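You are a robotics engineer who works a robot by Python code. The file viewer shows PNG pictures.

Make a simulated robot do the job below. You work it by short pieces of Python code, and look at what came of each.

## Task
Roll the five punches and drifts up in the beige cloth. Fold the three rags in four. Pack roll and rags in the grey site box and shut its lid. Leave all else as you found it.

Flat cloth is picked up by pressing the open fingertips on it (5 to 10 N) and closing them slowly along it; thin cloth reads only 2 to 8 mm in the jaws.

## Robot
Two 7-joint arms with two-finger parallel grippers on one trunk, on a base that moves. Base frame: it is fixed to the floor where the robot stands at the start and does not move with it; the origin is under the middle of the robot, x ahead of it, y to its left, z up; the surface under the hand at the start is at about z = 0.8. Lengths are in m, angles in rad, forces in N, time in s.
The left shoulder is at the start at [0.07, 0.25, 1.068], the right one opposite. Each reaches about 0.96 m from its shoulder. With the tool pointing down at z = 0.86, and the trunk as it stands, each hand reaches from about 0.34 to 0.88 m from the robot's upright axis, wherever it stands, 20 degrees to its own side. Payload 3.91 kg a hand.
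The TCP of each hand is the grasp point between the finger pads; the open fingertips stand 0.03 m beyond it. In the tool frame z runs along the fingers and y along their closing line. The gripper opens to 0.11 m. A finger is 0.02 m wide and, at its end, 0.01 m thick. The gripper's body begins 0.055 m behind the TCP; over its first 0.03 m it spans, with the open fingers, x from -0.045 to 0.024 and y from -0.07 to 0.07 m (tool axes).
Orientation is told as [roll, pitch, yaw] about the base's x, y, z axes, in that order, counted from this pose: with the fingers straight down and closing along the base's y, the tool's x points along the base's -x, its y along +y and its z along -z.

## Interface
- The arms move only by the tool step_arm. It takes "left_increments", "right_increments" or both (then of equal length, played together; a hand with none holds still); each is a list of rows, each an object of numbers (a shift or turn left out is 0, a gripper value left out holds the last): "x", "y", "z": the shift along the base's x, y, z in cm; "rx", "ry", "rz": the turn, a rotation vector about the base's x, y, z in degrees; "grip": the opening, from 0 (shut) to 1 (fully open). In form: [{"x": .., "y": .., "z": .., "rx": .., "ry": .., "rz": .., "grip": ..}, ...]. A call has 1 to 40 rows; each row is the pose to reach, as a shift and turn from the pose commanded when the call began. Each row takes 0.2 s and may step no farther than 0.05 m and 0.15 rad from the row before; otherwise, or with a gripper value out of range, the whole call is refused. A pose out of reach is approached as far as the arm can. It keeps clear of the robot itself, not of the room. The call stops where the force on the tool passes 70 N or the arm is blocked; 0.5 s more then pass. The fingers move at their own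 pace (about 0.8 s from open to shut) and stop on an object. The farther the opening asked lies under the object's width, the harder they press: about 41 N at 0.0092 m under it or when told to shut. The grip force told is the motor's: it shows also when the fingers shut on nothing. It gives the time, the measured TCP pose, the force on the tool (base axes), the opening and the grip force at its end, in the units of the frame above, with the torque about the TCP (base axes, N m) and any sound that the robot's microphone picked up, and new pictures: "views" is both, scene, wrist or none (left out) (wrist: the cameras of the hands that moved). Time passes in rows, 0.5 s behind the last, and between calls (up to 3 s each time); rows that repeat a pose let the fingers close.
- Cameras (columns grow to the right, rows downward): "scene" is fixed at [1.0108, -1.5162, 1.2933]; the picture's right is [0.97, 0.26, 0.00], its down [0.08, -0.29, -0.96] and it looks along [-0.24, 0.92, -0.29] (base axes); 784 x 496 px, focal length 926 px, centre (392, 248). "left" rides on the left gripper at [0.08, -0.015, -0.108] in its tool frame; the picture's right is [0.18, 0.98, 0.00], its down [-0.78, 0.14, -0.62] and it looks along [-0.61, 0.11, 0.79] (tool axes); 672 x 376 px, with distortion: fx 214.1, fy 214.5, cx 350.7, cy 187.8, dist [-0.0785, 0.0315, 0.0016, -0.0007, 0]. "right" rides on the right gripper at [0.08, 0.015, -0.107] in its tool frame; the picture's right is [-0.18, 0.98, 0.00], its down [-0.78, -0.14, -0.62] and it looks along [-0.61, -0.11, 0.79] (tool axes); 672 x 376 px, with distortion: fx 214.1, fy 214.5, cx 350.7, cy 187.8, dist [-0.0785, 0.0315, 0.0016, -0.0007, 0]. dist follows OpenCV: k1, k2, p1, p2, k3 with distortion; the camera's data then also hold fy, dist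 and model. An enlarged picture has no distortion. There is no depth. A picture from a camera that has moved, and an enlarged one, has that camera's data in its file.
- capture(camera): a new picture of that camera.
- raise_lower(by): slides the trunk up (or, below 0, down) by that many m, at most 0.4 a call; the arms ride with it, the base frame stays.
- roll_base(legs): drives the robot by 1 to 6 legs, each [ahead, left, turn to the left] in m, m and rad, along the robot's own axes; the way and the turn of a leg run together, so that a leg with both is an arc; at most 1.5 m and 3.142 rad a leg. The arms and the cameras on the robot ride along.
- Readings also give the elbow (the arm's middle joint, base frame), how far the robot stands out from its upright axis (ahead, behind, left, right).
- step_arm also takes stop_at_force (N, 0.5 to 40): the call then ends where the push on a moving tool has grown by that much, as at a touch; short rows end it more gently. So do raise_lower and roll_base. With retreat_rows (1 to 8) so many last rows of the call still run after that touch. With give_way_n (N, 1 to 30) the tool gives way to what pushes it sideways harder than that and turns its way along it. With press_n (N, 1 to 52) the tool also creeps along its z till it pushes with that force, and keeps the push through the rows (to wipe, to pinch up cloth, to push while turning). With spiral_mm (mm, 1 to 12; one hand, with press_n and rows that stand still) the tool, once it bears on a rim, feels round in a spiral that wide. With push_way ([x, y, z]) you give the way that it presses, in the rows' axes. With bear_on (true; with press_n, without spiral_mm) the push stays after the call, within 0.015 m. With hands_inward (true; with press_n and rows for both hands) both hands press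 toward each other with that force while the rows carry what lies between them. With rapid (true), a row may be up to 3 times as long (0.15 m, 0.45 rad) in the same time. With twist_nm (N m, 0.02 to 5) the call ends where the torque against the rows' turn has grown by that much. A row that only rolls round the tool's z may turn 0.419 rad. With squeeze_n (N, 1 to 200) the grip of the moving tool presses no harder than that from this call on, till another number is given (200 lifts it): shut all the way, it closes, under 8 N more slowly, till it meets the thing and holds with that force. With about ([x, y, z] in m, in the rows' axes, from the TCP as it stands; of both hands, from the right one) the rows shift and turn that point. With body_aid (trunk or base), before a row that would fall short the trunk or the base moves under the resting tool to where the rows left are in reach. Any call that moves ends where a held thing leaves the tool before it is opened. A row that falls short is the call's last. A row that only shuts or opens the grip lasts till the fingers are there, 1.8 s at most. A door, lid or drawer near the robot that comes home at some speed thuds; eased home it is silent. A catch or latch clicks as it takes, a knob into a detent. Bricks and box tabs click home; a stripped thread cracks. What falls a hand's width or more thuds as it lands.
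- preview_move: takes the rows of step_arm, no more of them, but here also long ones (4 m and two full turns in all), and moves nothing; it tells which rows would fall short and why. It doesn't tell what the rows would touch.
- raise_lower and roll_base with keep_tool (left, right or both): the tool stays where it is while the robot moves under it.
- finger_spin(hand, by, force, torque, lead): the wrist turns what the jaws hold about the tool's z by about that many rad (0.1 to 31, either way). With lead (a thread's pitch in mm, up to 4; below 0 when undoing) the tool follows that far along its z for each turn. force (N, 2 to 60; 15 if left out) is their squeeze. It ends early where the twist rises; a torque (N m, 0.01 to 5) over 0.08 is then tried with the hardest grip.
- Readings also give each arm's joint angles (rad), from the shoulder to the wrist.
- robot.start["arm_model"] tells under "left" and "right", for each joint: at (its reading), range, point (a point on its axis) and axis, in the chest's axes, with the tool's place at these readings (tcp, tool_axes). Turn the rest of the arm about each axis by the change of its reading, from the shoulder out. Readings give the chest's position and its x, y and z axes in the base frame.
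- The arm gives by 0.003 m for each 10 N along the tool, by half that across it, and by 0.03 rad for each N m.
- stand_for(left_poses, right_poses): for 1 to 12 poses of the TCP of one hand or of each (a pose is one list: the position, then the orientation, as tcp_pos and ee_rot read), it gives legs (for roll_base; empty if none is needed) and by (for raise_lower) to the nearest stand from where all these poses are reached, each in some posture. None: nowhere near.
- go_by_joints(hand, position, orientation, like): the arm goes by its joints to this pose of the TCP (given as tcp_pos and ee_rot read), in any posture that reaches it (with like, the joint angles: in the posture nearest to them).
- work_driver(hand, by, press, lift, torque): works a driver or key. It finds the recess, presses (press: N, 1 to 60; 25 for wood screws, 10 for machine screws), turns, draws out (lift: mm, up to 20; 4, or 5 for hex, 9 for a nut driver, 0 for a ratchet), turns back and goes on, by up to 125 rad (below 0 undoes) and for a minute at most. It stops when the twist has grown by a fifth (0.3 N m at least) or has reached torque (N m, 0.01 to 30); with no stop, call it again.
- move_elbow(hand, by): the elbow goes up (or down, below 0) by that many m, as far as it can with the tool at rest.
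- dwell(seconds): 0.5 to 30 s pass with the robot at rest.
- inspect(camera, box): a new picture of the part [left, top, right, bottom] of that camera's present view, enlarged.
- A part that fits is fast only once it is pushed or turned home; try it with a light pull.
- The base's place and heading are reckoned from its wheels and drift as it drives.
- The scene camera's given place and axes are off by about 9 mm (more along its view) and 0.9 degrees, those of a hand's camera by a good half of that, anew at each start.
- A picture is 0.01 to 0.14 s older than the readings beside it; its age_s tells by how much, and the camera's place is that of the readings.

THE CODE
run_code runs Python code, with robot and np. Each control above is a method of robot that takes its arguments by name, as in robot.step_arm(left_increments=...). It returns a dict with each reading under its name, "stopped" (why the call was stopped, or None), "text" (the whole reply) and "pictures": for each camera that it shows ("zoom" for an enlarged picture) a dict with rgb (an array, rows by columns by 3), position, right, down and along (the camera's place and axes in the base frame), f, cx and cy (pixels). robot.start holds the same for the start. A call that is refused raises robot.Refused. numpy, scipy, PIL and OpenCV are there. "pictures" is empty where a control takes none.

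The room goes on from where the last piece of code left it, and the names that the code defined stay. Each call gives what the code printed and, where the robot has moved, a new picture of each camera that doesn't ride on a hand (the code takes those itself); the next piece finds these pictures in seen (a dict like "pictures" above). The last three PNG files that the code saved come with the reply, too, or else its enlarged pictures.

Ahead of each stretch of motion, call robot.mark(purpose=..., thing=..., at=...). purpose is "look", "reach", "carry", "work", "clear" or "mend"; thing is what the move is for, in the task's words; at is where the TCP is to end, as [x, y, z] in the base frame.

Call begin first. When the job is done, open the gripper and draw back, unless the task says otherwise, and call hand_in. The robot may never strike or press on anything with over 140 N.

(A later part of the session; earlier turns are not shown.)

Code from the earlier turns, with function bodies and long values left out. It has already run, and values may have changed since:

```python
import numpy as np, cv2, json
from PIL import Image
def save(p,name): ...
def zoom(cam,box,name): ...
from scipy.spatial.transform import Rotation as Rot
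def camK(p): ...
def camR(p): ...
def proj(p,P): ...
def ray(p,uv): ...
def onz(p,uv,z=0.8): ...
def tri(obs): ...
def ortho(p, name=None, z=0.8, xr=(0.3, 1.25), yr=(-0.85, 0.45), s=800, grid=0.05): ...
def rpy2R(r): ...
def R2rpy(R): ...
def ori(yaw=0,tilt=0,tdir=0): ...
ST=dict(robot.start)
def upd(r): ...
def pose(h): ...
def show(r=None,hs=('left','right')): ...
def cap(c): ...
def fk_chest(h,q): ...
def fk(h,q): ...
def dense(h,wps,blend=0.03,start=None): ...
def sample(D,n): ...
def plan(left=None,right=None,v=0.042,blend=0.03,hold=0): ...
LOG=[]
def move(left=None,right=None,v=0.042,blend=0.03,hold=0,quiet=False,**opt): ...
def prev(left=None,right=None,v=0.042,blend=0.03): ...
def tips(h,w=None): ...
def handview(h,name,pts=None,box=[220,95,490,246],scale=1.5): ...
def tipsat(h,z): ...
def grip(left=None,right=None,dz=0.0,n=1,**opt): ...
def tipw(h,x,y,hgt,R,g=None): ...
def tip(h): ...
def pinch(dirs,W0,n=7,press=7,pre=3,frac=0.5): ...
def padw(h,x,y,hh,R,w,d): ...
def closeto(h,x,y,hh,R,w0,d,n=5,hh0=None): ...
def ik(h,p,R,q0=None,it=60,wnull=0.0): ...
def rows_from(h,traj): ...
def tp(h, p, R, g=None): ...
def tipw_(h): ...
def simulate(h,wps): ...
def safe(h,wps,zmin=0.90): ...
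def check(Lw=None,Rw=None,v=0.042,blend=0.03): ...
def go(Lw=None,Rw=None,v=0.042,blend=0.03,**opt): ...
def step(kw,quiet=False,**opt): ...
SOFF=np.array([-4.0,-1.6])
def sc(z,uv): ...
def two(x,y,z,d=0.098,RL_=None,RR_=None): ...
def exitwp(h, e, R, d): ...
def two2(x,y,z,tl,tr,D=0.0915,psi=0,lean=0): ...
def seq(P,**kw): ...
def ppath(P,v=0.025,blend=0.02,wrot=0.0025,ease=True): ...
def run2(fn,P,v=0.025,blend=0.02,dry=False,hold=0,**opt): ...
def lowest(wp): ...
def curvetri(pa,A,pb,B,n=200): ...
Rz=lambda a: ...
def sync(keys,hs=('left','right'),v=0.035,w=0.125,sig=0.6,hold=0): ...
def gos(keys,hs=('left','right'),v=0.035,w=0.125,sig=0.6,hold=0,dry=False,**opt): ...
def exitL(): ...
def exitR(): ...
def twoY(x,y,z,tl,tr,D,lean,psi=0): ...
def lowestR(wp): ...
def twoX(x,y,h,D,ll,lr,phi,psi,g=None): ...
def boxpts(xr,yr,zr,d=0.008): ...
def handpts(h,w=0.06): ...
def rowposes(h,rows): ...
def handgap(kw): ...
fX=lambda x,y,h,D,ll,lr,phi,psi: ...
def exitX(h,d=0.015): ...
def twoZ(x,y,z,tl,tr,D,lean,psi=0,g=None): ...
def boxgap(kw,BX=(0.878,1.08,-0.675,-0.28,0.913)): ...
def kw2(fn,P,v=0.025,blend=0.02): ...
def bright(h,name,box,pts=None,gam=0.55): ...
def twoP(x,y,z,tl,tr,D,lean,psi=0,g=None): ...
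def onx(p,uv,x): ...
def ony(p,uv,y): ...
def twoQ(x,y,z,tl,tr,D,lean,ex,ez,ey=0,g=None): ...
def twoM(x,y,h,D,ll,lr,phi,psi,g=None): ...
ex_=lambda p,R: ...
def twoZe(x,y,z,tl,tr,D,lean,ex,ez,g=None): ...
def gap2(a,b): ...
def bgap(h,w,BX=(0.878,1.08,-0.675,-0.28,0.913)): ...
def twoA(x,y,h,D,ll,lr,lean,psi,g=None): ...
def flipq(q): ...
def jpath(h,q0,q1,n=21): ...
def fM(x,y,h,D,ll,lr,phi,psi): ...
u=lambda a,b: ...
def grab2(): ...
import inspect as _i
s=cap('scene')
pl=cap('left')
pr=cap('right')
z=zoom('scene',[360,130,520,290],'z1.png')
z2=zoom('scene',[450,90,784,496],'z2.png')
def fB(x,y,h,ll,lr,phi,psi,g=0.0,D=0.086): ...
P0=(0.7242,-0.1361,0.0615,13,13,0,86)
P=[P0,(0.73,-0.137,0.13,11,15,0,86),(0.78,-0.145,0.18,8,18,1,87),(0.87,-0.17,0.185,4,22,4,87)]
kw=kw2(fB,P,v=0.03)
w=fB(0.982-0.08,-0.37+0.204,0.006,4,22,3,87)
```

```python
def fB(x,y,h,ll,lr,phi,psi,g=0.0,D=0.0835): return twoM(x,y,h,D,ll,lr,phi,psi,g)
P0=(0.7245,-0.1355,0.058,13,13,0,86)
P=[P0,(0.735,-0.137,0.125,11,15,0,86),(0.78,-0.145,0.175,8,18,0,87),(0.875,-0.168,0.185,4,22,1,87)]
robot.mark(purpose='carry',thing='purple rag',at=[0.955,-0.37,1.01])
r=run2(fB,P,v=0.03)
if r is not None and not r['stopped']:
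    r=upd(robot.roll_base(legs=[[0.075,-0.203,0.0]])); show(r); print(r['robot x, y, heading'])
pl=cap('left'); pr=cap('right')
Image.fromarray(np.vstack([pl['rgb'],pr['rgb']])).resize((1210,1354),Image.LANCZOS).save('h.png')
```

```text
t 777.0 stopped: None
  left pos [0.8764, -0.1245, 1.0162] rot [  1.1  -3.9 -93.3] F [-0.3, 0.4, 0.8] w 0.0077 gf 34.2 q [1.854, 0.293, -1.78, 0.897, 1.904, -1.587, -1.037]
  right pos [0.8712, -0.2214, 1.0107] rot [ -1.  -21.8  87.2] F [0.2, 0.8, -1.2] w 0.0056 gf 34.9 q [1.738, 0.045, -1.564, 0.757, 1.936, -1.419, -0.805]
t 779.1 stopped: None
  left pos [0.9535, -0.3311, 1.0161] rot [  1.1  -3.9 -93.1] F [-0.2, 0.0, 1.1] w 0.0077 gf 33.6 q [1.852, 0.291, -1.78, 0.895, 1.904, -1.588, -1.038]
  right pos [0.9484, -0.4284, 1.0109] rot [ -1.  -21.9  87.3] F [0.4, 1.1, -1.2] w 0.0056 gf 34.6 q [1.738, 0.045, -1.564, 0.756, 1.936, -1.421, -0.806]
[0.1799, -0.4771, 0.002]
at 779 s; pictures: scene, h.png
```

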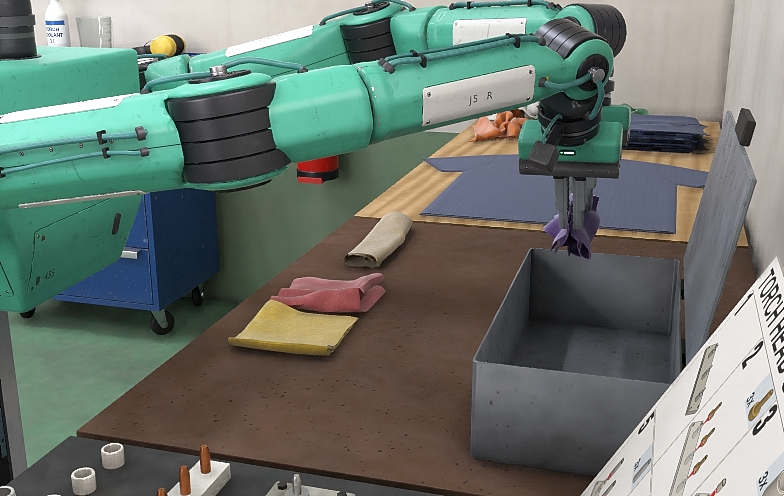

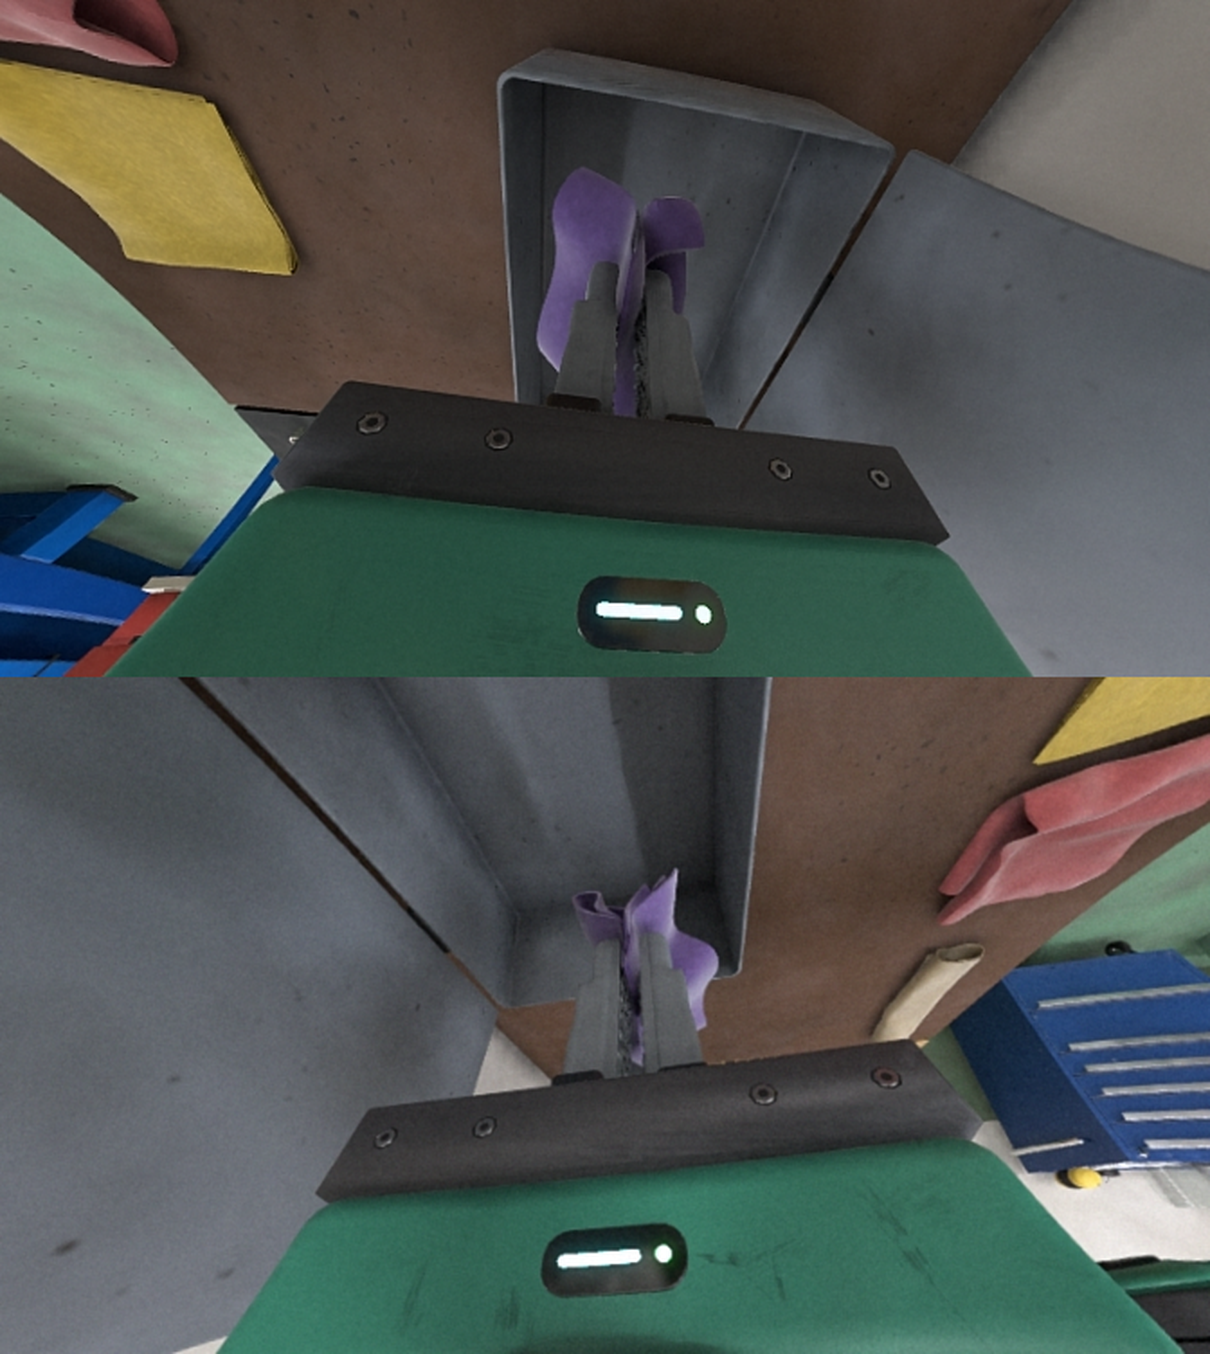

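```python
u=lambda a,b:(a/1.8,b/1.8)
print('near-left rim',tri([(pl,u(499,73)),(pr,u(742,300))]))
print('far-left rim',tri([(pl,u(895,146)),(pr,u(502,331))]))
for zz in(0.905,0.913):
    print(zz,'L',onz(pl,[u(499,73),u(895,146),u(500,110),u(513,395),u(868,185),u(738,425)],zz).round(3).tolist())
    print(zz,'R',onz(pr,[u(742,300),u(502,331),u(770,5),u(748,250),u(200,5),u(450,272)],zz).round(3).tolist())
print('floor R',onz(pr,[u(513,233),u(378,10),u(716,10),u(716,205)],0.804).round(3).tolist())
print('floor L',onz(pl,[u(546,90),u(544,230),u(805,135),u(725,330)],0.804).round(3).tolist())
print('base L',onz(pl,[u(550,47),u(815,99)],0.80).round(3).tolist())
a=ortho(pl,None,z=0.913,xr=(0.82,1.15),yr=(-0.72,-0.22),s=2000,grid=0.02); b=ortho(pr,None,z=0.913,xr=(0.82,1.15),yr=(-0.72,-0.22),s=2000,grid=0.02)
Image.fromarray((255*(np.vstack([a,b])/255.)**0.7).astype(np.uint8)).save('o.png')
```

```text
near-left rim (array([ 0.8845, -0.274 ,  0.9041]), [0.0005327858434977787, 0.0005327858434978004])
far-left rim (array([ 1.0929, -0.2807,  0.8995]), [0.00020368537216025777, 0.0002036853721599828])
0.905 L [[0.884, -0.274, 0.905], [1.089, -0.28, 0.905], [0.883, -0.29, 0.905], [0.873, -0.511, 0.905], [1.085, -0.301, 0.905], [1.081, -0.531, 0.905]]
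0.905 R [[0.885, -0.275, 0.905], [1.088, -0.289, 0.905], [0.878, -0.472, 0.905], [0.882, -0.334, 0.905], [1.079, -0.518, 0.905], [1.083, -0.369, 0.905]]
0.913 L [[0.886, -0.273, 0.913], [1.084, -0.278, 0.913], [0.885, -0.288, 0.913], [0.876, -0.501, 0.913], [1.08, -0.299, 0.913], [1.076, -0.52, 0.913]]
0.913 R [[0.887, -0.287, 0.913], [1.08, -0.3, 0.913], [0.88, -0.475, 0.913], [0.884, -0.343, 0.913], [1.072, -0.519, 0.913], [1.076, -0.377, 0.913]]
floor R [[1.082, -0.303, 0.804], [1.074, -0.485, 0.804], [0.883, -0.438, 0.804], [0.889, -0.286, 0.804]]
floor L [[0.889, -0.296, 0.804], [0.886, -0.405, 0.804], [1.085, -0.3, 0.804], [1.078, -0.5, 0.804]]
base L [[0.892, -0.27, 0.8], [1.084, -0.276, 0.8]]
at 779 s; pictures: o.png
```

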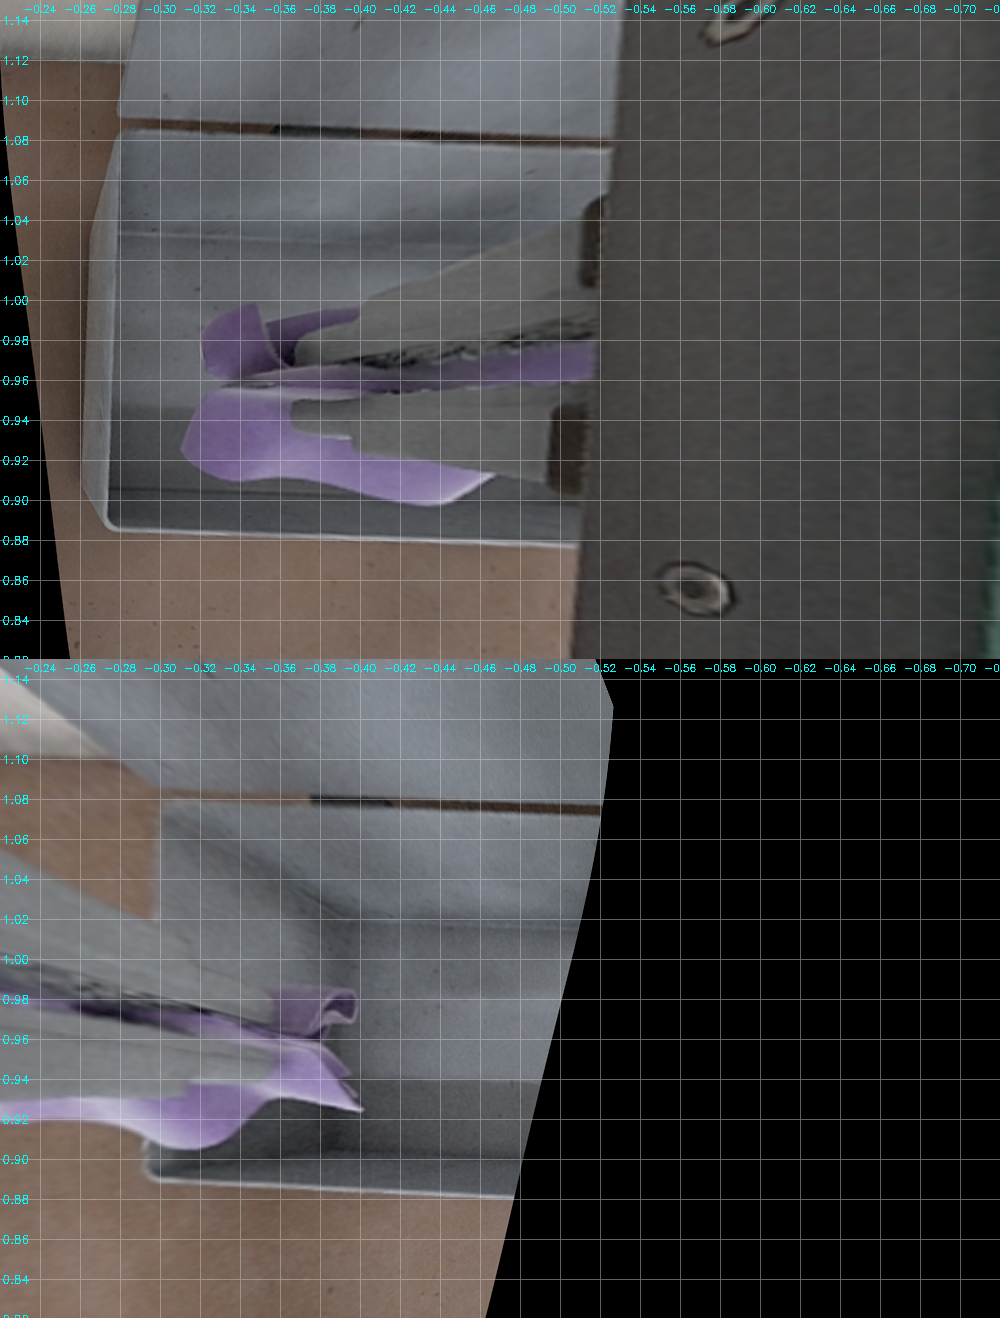

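```python
def wallgap(kw):
    """least distance of the hands' model from the box's walls"""
    c=np.array([0.9785,-0.476]); Z=Rz(-2)[:2,:2]; out=[]
    for h in('left','right'):
        if h+'_increments' not in kw: continue
        g=[]
        for (p,R),row in zip(rowposes(h,kw[h+'_increments']),kw[h+'_increments']):
            A=handpts(h,row.get('grip',ST[h+'_grip_width']/0.11)*0.11); X=A@R.T+p; L=np.abs((X[:,:2]-c)@Z)-np.array([0.099,0.197])
            d=np.where((L>0).any(1),np.linalg.norm(np.maximum(L,0),axis=1),-L.max(1))
            g.append(np.hypot(d,np.maximum(X[:,2]-0.911,0)).min())
        out.append(round(float(min(g)),3))
    return out
print(tipw_('left'),tipw_('right'))
c=(tipw_('left')+tipw_('right'))/2
P0=(c[0],c[1],0.185,4,22,1,87)
P=[P0,(0.983,-0.373,0.15,3,22,1,88),(0.986,-0.373,0.045,3,22,1,88)]
kw=kw2(fB,P+[(0.983,-0.373,0.005,3,22,1,88)],v=0.025); print(handgap(kw),wallgap(kw))
robot.mark(purpose='carry',thing='purple rag',at=[0.983,-0.373,0.84])
r=run2(fB,P,v=0.025)
zl=bright('left','l.png',[200,30,500,198]); zr=bright('right','r.png',[200,30,500,198])
```

```text
[ 0.954  -0.3332  0.9862] [ 0.9494 -0.4172  0.9831]
[0.018 0.017 0.016 0.016 0.016 0.016 0.016 0.016 0.016 0.016] [0.023, 0.027]
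t 782.0 stopped: None
  left pos [0.9865, -0.3294, 0.8777] rot [  1.  -3. -92.] F [-0.2, 0.3, 0.7] w 0.0077 gf 33.6 q [1.662, 0.216, -1.836, 0.74, 1.85, -1.429, -1.11]
  right pos [0.9831, -0.4262, 0.8704] rot [ -1.1 -21.9  88.4] F [0.1, 0.8, -0.9] w 0.0056 gf 34.7 q [1.538, -0.07, -1.564, 0.494, 1.859, -1.318, -1.018]
at 782 s; pictures: scene, l.png, r.png
```

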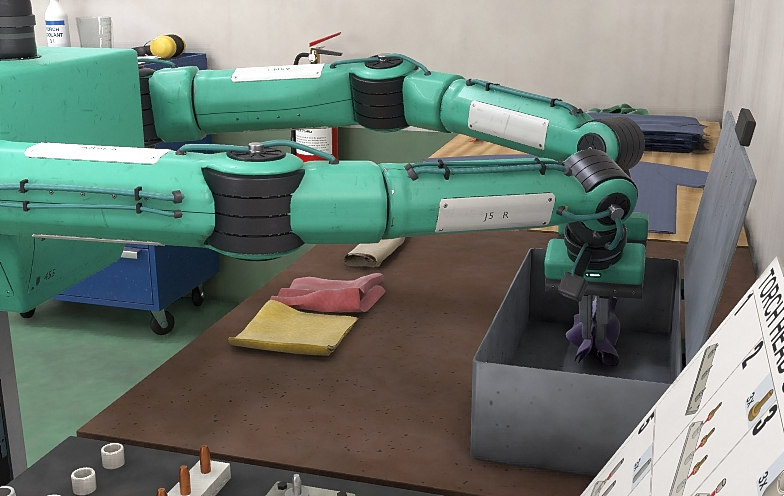

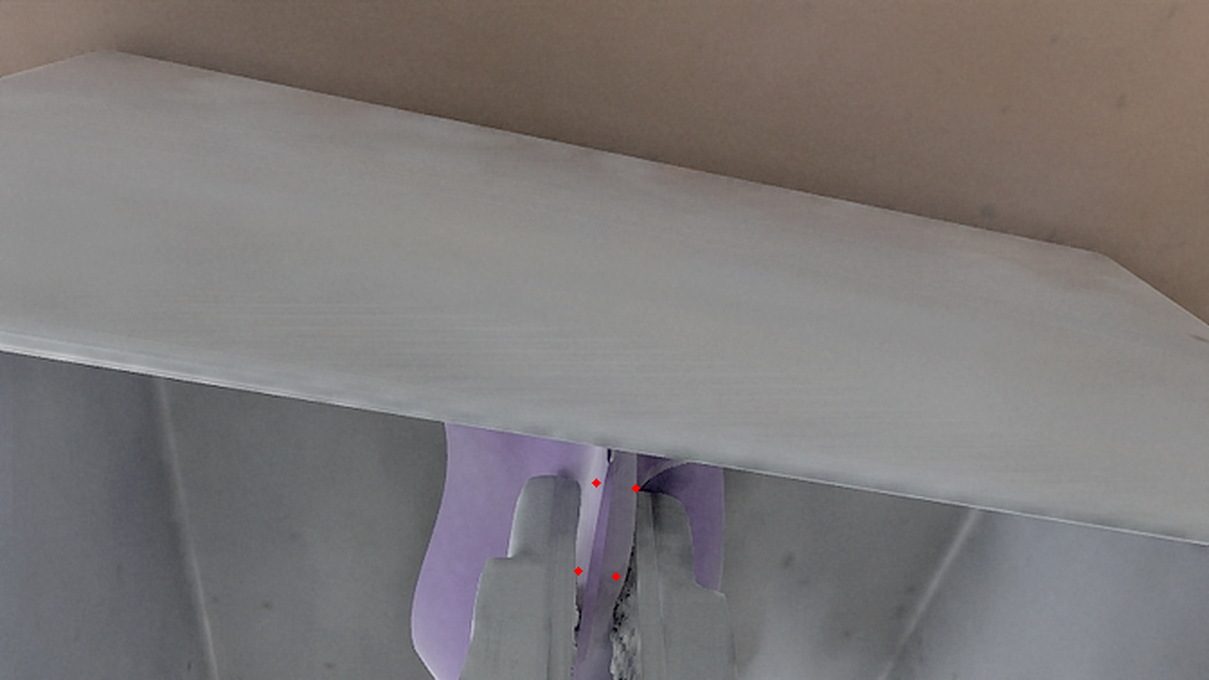

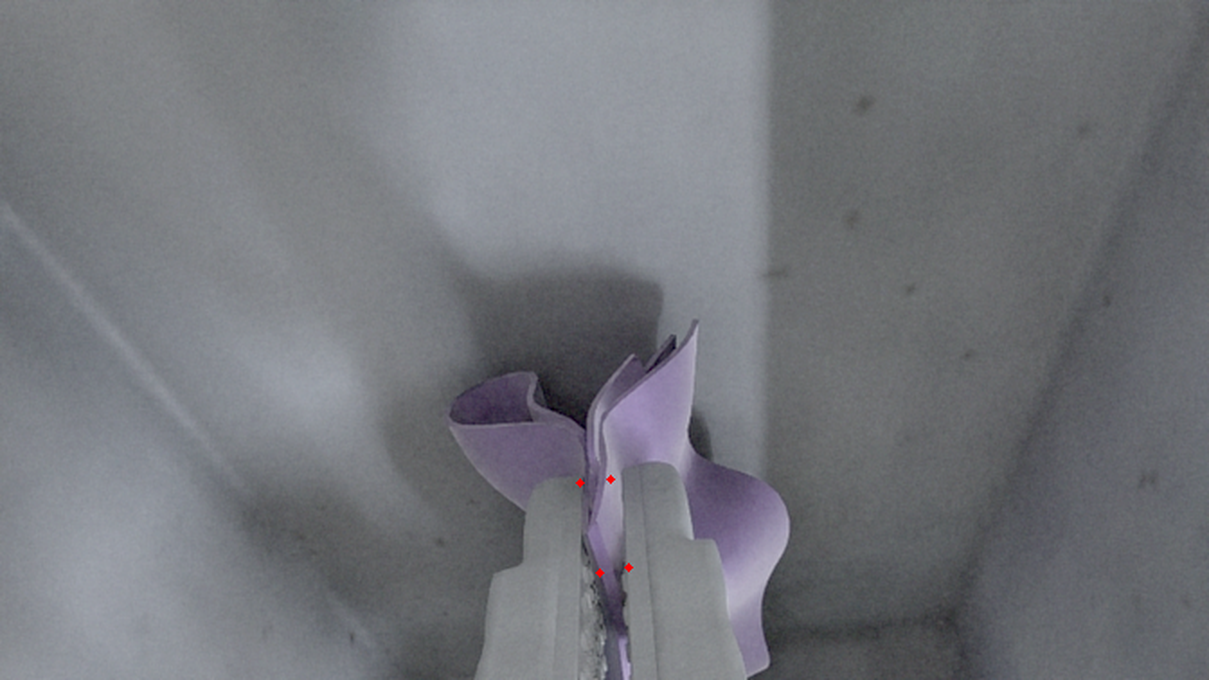

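```python
z=bright if False else None
zs=robot.inspect(camera='scene',box=[535,295,665,377])['pictures']['zoom']
Image.fromarray((255*(zs['rgb']/255.)**0.55).astype(np.uint8)).resize((1176,744),Image.LANCZOS).save('z.png')
```

```text
at 782 s; pictures: z.png
```

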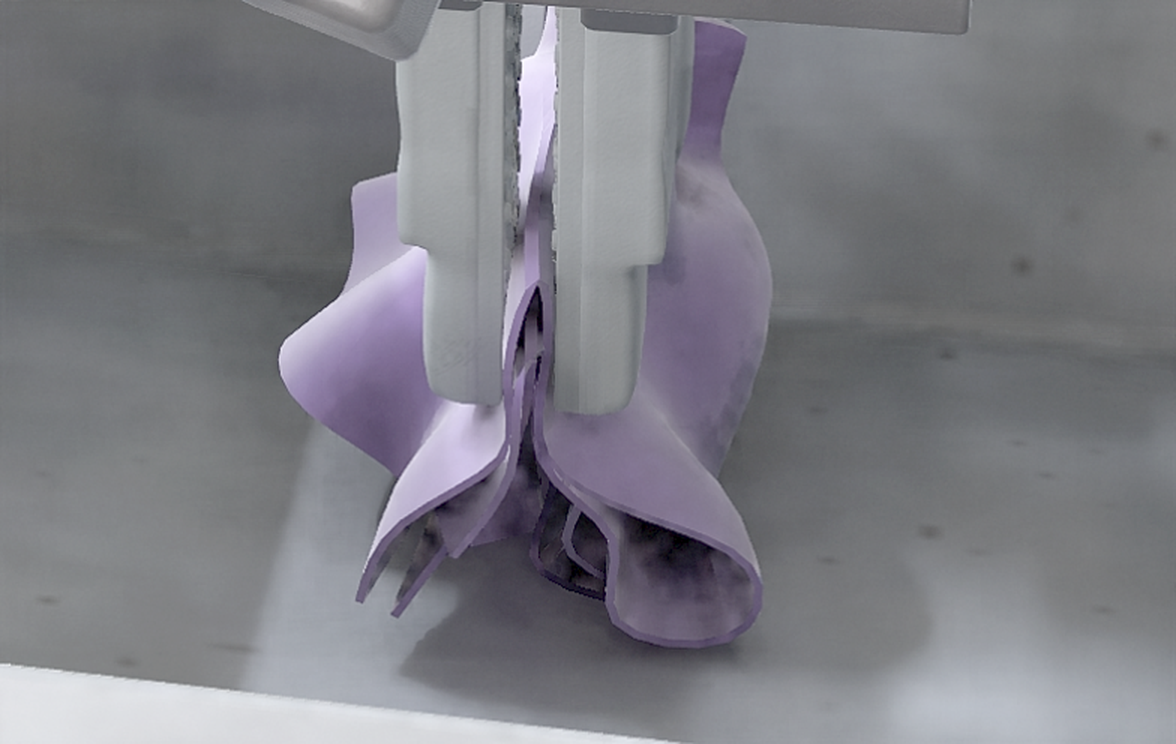

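```python
def sview(box,name,gam=0.55):
    zs=robot.inspect(camera='scene',box=box)['pictures']['zoom']
    Image.fromarray((255*(zs['rgb']/255.)**gam).astype(np.uint8)).resize((1176,744),Image.LANCZOS).save(name); return zs
P=[(0.986,-0.373,0.045,3,22,1,88),(0.987,-0.373,0.018,3,22,1,88)]
r=run2(fB,P,v=0.008,stop_at_force=6)
sview([535,305,665,387],'z.png'); zr=bright('right','r.png',[200,30,500,198])
```

```text
t 783.6 stopped: None
  left pos [0.9881, -0.3299, 0.8502] rot [  1.   -3.1 -92.1] F [-0.4, 0.6, 2.4] w 0.0077 gf 33.2 q [1.618, 0.206, -1.829, 0.717, 1.827, -1.4, -1.121]
  right pos [0.9844, -0.4256, 0.8441] rot [ -1.  -21.9  88.3] F [0.1, 0.6, -0.4] w 0.0053 gf 35.2 q [1.501, -0.093, -1.557, 0.447, 1.843, -1.297, -1.052]
at 784 s; pictures: scene, z.png, r.png
```

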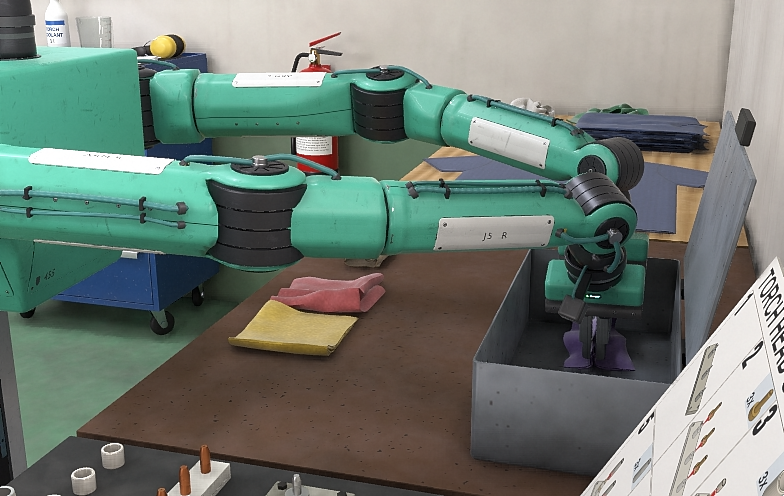

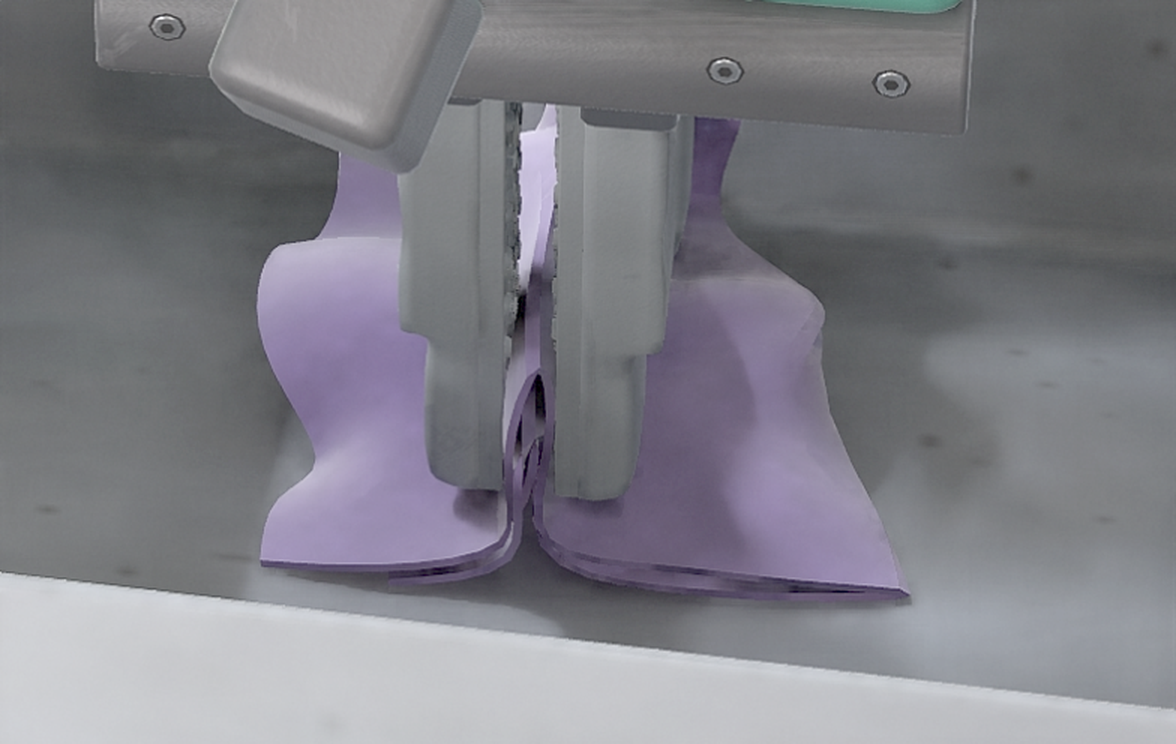

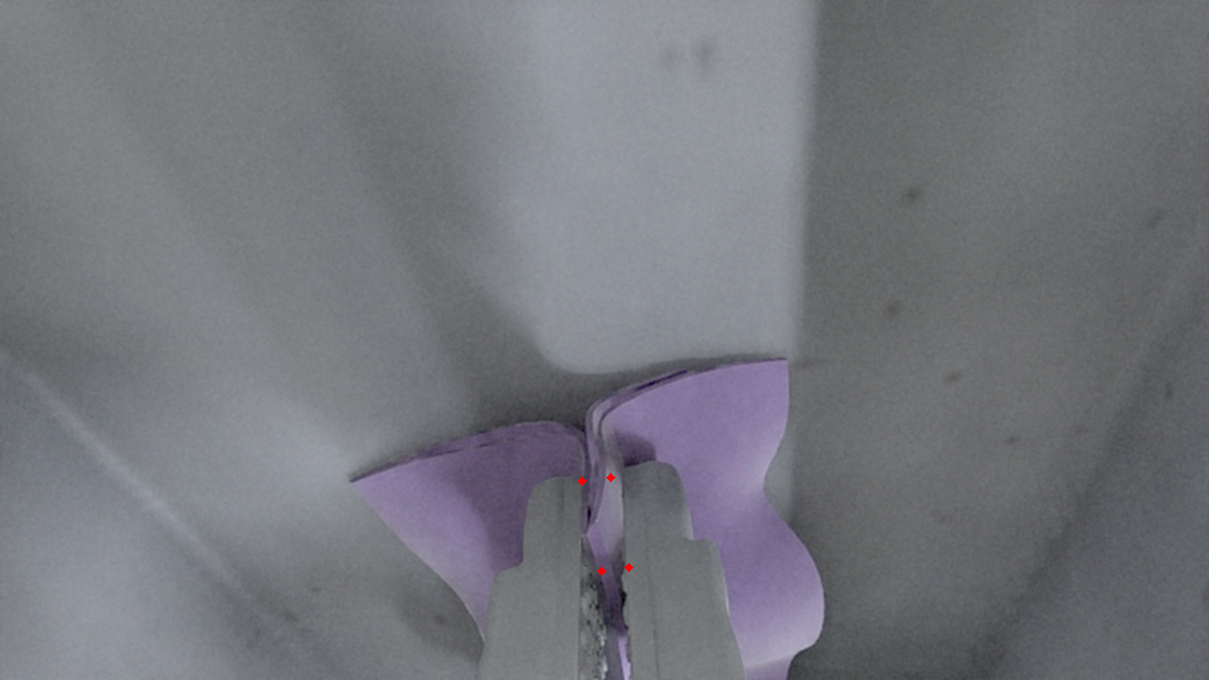

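```python
import linecache
ks=sorted([k for k in linecache.cache if k.startswith('code')],key=lambda k:int(''.join(ch for ch in k if ch.isdigit()) or 0))
print(ks[-3:])
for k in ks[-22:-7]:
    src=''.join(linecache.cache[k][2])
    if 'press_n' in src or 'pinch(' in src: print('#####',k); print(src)
for t in LOG[-14:-3]:
    print('-----'); print('\n'.join(l for l in t.split('\n') if not l.startswith(('left_joint','right_joint','chest','stands','trunk','robot x','left joints','right joints','left_elbow','right_elbow','left_mom','right_mom','left_ee','right_ee'))))
```

```text
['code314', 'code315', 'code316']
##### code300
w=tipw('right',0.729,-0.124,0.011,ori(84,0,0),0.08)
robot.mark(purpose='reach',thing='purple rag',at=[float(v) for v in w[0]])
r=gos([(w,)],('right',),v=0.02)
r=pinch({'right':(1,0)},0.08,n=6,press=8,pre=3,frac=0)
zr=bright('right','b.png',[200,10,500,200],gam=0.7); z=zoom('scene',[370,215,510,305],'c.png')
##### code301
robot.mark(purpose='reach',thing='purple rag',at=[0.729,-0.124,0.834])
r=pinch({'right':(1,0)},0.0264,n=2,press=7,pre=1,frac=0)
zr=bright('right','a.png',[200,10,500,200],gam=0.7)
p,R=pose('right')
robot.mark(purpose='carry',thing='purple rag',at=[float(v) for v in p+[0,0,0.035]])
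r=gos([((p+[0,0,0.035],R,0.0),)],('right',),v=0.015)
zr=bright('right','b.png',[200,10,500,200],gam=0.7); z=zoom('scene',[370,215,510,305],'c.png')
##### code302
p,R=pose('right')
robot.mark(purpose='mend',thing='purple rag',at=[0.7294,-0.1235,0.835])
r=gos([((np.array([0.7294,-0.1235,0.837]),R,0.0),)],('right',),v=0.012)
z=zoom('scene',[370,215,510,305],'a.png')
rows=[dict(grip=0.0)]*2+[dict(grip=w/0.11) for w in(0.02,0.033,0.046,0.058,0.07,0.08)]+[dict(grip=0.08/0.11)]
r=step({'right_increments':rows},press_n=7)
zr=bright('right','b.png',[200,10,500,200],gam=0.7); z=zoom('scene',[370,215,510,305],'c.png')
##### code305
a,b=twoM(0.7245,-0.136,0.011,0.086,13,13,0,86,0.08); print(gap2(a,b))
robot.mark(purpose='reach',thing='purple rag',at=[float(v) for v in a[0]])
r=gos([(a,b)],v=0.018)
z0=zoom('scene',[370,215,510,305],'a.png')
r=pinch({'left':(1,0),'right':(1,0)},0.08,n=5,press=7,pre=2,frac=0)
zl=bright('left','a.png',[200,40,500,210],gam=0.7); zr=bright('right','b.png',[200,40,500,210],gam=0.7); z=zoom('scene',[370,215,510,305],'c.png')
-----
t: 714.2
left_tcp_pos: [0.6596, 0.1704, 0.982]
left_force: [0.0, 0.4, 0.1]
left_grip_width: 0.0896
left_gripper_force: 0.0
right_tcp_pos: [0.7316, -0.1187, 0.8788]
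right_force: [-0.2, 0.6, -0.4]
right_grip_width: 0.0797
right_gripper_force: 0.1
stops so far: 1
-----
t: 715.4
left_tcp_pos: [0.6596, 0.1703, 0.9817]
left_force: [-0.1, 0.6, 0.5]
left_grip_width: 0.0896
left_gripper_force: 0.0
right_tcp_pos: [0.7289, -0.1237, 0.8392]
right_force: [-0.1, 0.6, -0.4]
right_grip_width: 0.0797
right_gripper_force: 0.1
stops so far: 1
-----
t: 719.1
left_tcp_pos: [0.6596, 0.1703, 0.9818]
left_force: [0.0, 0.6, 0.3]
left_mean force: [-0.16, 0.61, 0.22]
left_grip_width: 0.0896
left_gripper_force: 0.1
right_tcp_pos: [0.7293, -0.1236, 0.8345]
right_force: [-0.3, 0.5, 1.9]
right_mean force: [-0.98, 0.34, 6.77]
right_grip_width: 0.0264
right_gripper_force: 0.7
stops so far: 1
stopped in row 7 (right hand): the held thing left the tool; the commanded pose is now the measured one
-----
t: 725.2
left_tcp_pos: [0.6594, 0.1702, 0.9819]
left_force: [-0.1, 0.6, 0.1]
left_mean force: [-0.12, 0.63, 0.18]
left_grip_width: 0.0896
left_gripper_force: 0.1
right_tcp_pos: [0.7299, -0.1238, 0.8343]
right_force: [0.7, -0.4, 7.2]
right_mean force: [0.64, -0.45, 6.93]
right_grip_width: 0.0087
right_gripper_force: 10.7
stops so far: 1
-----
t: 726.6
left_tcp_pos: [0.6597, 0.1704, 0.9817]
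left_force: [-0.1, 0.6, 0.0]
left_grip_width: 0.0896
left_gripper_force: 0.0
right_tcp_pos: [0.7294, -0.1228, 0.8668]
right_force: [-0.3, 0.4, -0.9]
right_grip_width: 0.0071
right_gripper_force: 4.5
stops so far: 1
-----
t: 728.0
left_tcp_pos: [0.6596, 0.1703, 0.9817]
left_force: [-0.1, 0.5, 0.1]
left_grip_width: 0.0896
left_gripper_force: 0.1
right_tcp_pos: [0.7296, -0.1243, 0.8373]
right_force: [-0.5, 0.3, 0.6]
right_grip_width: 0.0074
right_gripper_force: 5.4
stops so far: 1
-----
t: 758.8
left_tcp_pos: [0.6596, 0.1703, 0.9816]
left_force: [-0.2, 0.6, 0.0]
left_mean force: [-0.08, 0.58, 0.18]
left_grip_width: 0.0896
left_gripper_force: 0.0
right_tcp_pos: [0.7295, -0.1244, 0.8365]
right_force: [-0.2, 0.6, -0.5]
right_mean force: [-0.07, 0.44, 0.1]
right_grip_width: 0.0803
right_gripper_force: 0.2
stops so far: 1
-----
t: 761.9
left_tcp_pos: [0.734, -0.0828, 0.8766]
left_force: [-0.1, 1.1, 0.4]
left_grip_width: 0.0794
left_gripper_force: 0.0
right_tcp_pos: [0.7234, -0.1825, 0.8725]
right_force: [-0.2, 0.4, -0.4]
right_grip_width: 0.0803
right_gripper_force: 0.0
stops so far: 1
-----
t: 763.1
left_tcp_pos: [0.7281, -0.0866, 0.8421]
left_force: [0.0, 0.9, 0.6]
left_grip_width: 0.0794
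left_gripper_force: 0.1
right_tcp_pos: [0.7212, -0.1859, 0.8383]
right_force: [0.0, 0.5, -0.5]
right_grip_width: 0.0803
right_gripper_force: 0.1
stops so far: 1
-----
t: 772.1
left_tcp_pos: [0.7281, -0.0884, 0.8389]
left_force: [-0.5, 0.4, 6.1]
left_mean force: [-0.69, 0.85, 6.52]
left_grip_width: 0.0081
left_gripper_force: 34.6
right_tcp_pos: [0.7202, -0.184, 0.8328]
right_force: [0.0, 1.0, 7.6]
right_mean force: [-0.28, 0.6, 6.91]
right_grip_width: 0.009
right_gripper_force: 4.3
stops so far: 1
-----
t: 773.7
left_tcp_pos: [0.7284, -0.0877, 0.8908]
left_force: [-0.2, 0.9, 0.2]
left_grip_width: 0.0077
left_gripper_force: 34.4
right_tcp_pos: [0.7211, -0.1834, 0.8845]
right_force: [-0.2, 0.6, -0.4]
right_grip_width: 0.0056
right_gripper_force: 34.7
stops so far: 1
at 784 s; pictures: none, as the robot has not moved
```

```python
P=[(0.987,-0.373,0.018,3,22,1,88),(0.984,-0.373,0.005,3,22,1,88)]
r=run2(fB,P,v=0.004,stop_at_force=4)
print(tipw_('left'),tipw_('right'))
sview([535,305,665,387],'z.png')
```

```text
t 785.1 stopped: stopped in row 5 (right hand): the force on the tool changed by as much as was asked; the commanded pose now lies on the row's line, as far along as the tool got
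  left pos [0.986, -0.3291, 0.845] rot [  1.   -3.1 -92. ] F [-0.1, 0.1, 3.1] w 0.0077 gf 34.2 q [1.611, 0.213, -1.824, 0.73, 1.819, -1.395, -1.114]
  right pos [0.9833, -0.4255, 0.8383] rot [ -1.1 -22.   88.4] F [-0.2, 1.4, 1.9] w 0.0053 gf 34.8 q [1.491, -0.089, -1.552, 0.454, 1.834, -1.29, -1.051]
[ 0.9865 -0.3307  0.815 ] [ 0.9842 -0.4143  0.8105]
at 785 s; pictures: scene, z.png
```

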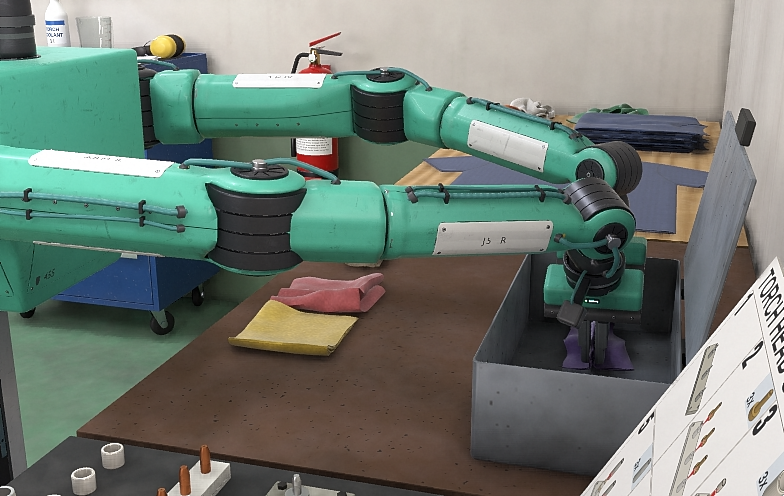

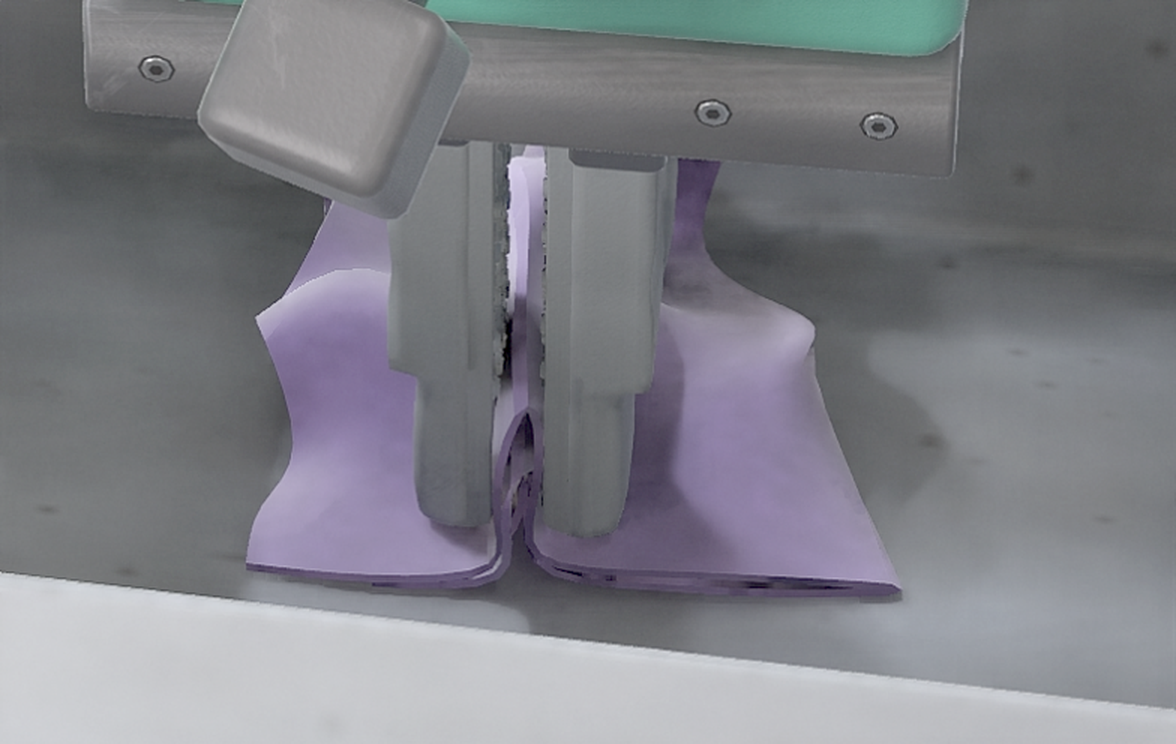

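```python
def spread(dl,dr,W=0.08,n=7):
    ws=np.linspace(0.008,W,n+1)[1:]
    kw={h+'_increments':[dict(z=-d*100*min(1,(k+1)/2),grip=float(w/0.11)) for k,w in enumerate(ws)] for h,d in(('left',dl),('right',dr)) if d is not None}
    return step(kw)
robot.mark(purpose='work',thing='purple rag',at=[0.985,-0.373,0.84])
r=spread(0.003,0.0012,0.08)
sview([535,305,665,387],'z.png'); zr=bright('right','r.png',[200,30,500,198])
```

```text
t 786.5 stopped: None
  left pos [0.9866, -0.3296, 0.8434] rot [  0.8  -2.6 -92. ] F [0.2, 0.8, 5.6] w 0.0803 gf 0.1 q [1.606, 0.204, -1.824, 0.716, 1.815, -1.4, -1.117]
  right pos [0.9837, -0.4271, 0.8373] rot [ -0.8 -22.1  88.2] F [0.2, 0.9, 2.4] w 0.0803 gf 0.0 q [1.489, -0.091, -1.548, 0.445, 1.834, -1.293, -1.058]
at 787 s; pictures: scene, z.png, r.png
```

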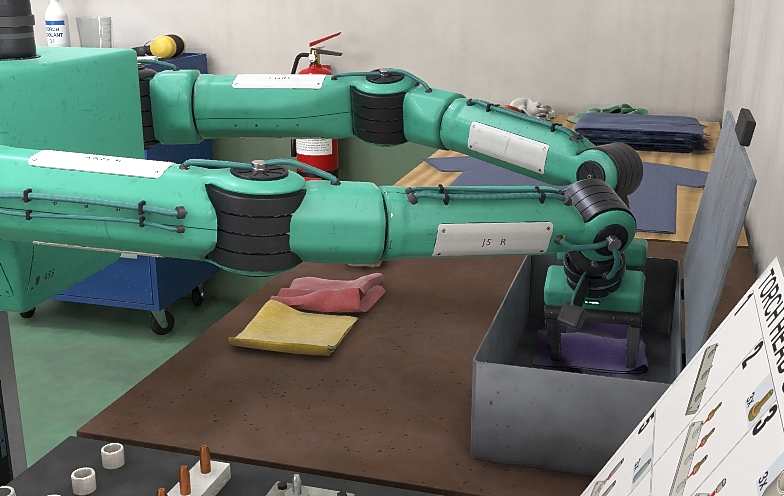

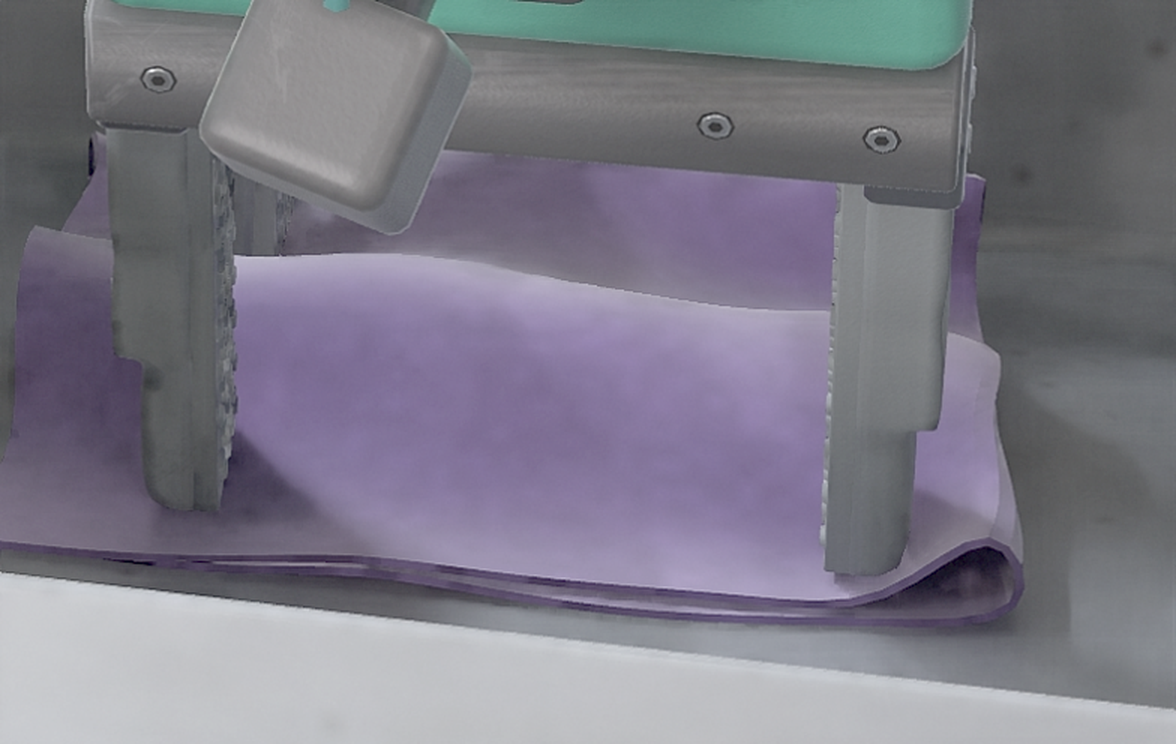

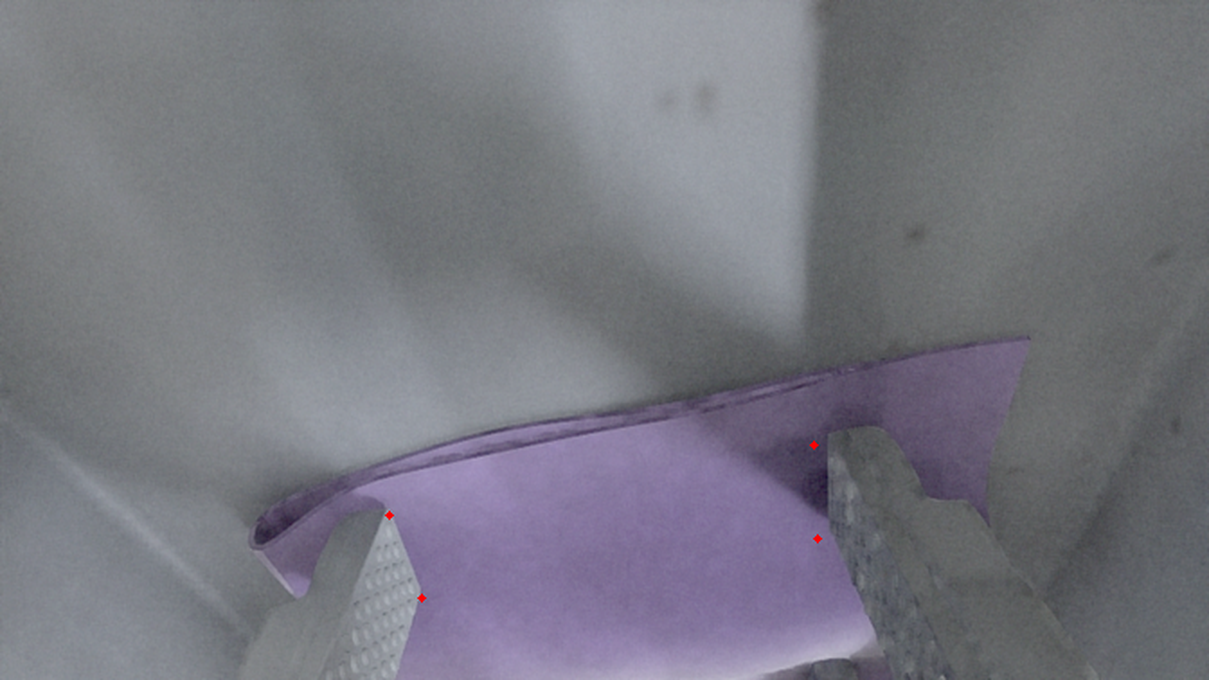

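```python
r=step({'right_increments':[dict(y=-0.5),dict(y=-1.1),dict(y=-1.6)]})
sview([525,300,665,389],'z0.png')
pL,RL=pose('left'); pR,RR=pose('right')
a1=(pL+[0,0,0.03],RL,0.08); b1=(pR+[0,0,0.03],RR,0.08)
a2,b2=twoM(0.975,-0.385,0.145,0.105,6,19,1,88,0.08)
robot.mark(purpose='clear',thing='purple rag',at=[float(v) for v in a2[0]])
kw=sync([(a1,b1),(a2,b2)]); print(handgap(kw),wallgap(kw))
r=gos([(a1,b1),(a2,b2)],v=0.03)
sview([525,300,665,389],'z.png'); zl=bright('left','l.png',[200,10,560,212]); zr=bright('right','r.png',[150,10,510,212])
```

```text
t 788.1 stopped: None
  right pos [0.983, -0.4412, 0.8369] rot [ -0.9 -22.1  88.3] F [0.1, 0.2, 1.3] w 0.0803 gf 0.0 q [1.485, -0.042, -1.543, 0.511, 1.824, -1.29, -1.042]
[0.031 0.032 0.034 0.035 0.037 0.037] [0.024, 0.027]
t 790.0 stopped: None
  left pos [0.9765, -0.3294, 0.975] rot [  1.1  -6.2 -92. ] F [-0.3, 0.8, 0.2] w 0.0803 gf 0.1 q [1.77, 0.255, -1.745, 0.78, 1.876, -1.55, -1.089]
  right pos [0.9723, -0.4476, 0.9711] rot [ -1.6 -18.9  88.4] F [-0.1, 0.6, -0.6] w 0.0803 gf 0.1 q [1.677, 0.005, -1.534, 0.627, 1.847, -1.45, -0.916]
at 790 s; pictures: scene, z.png, l.png, r.png
```

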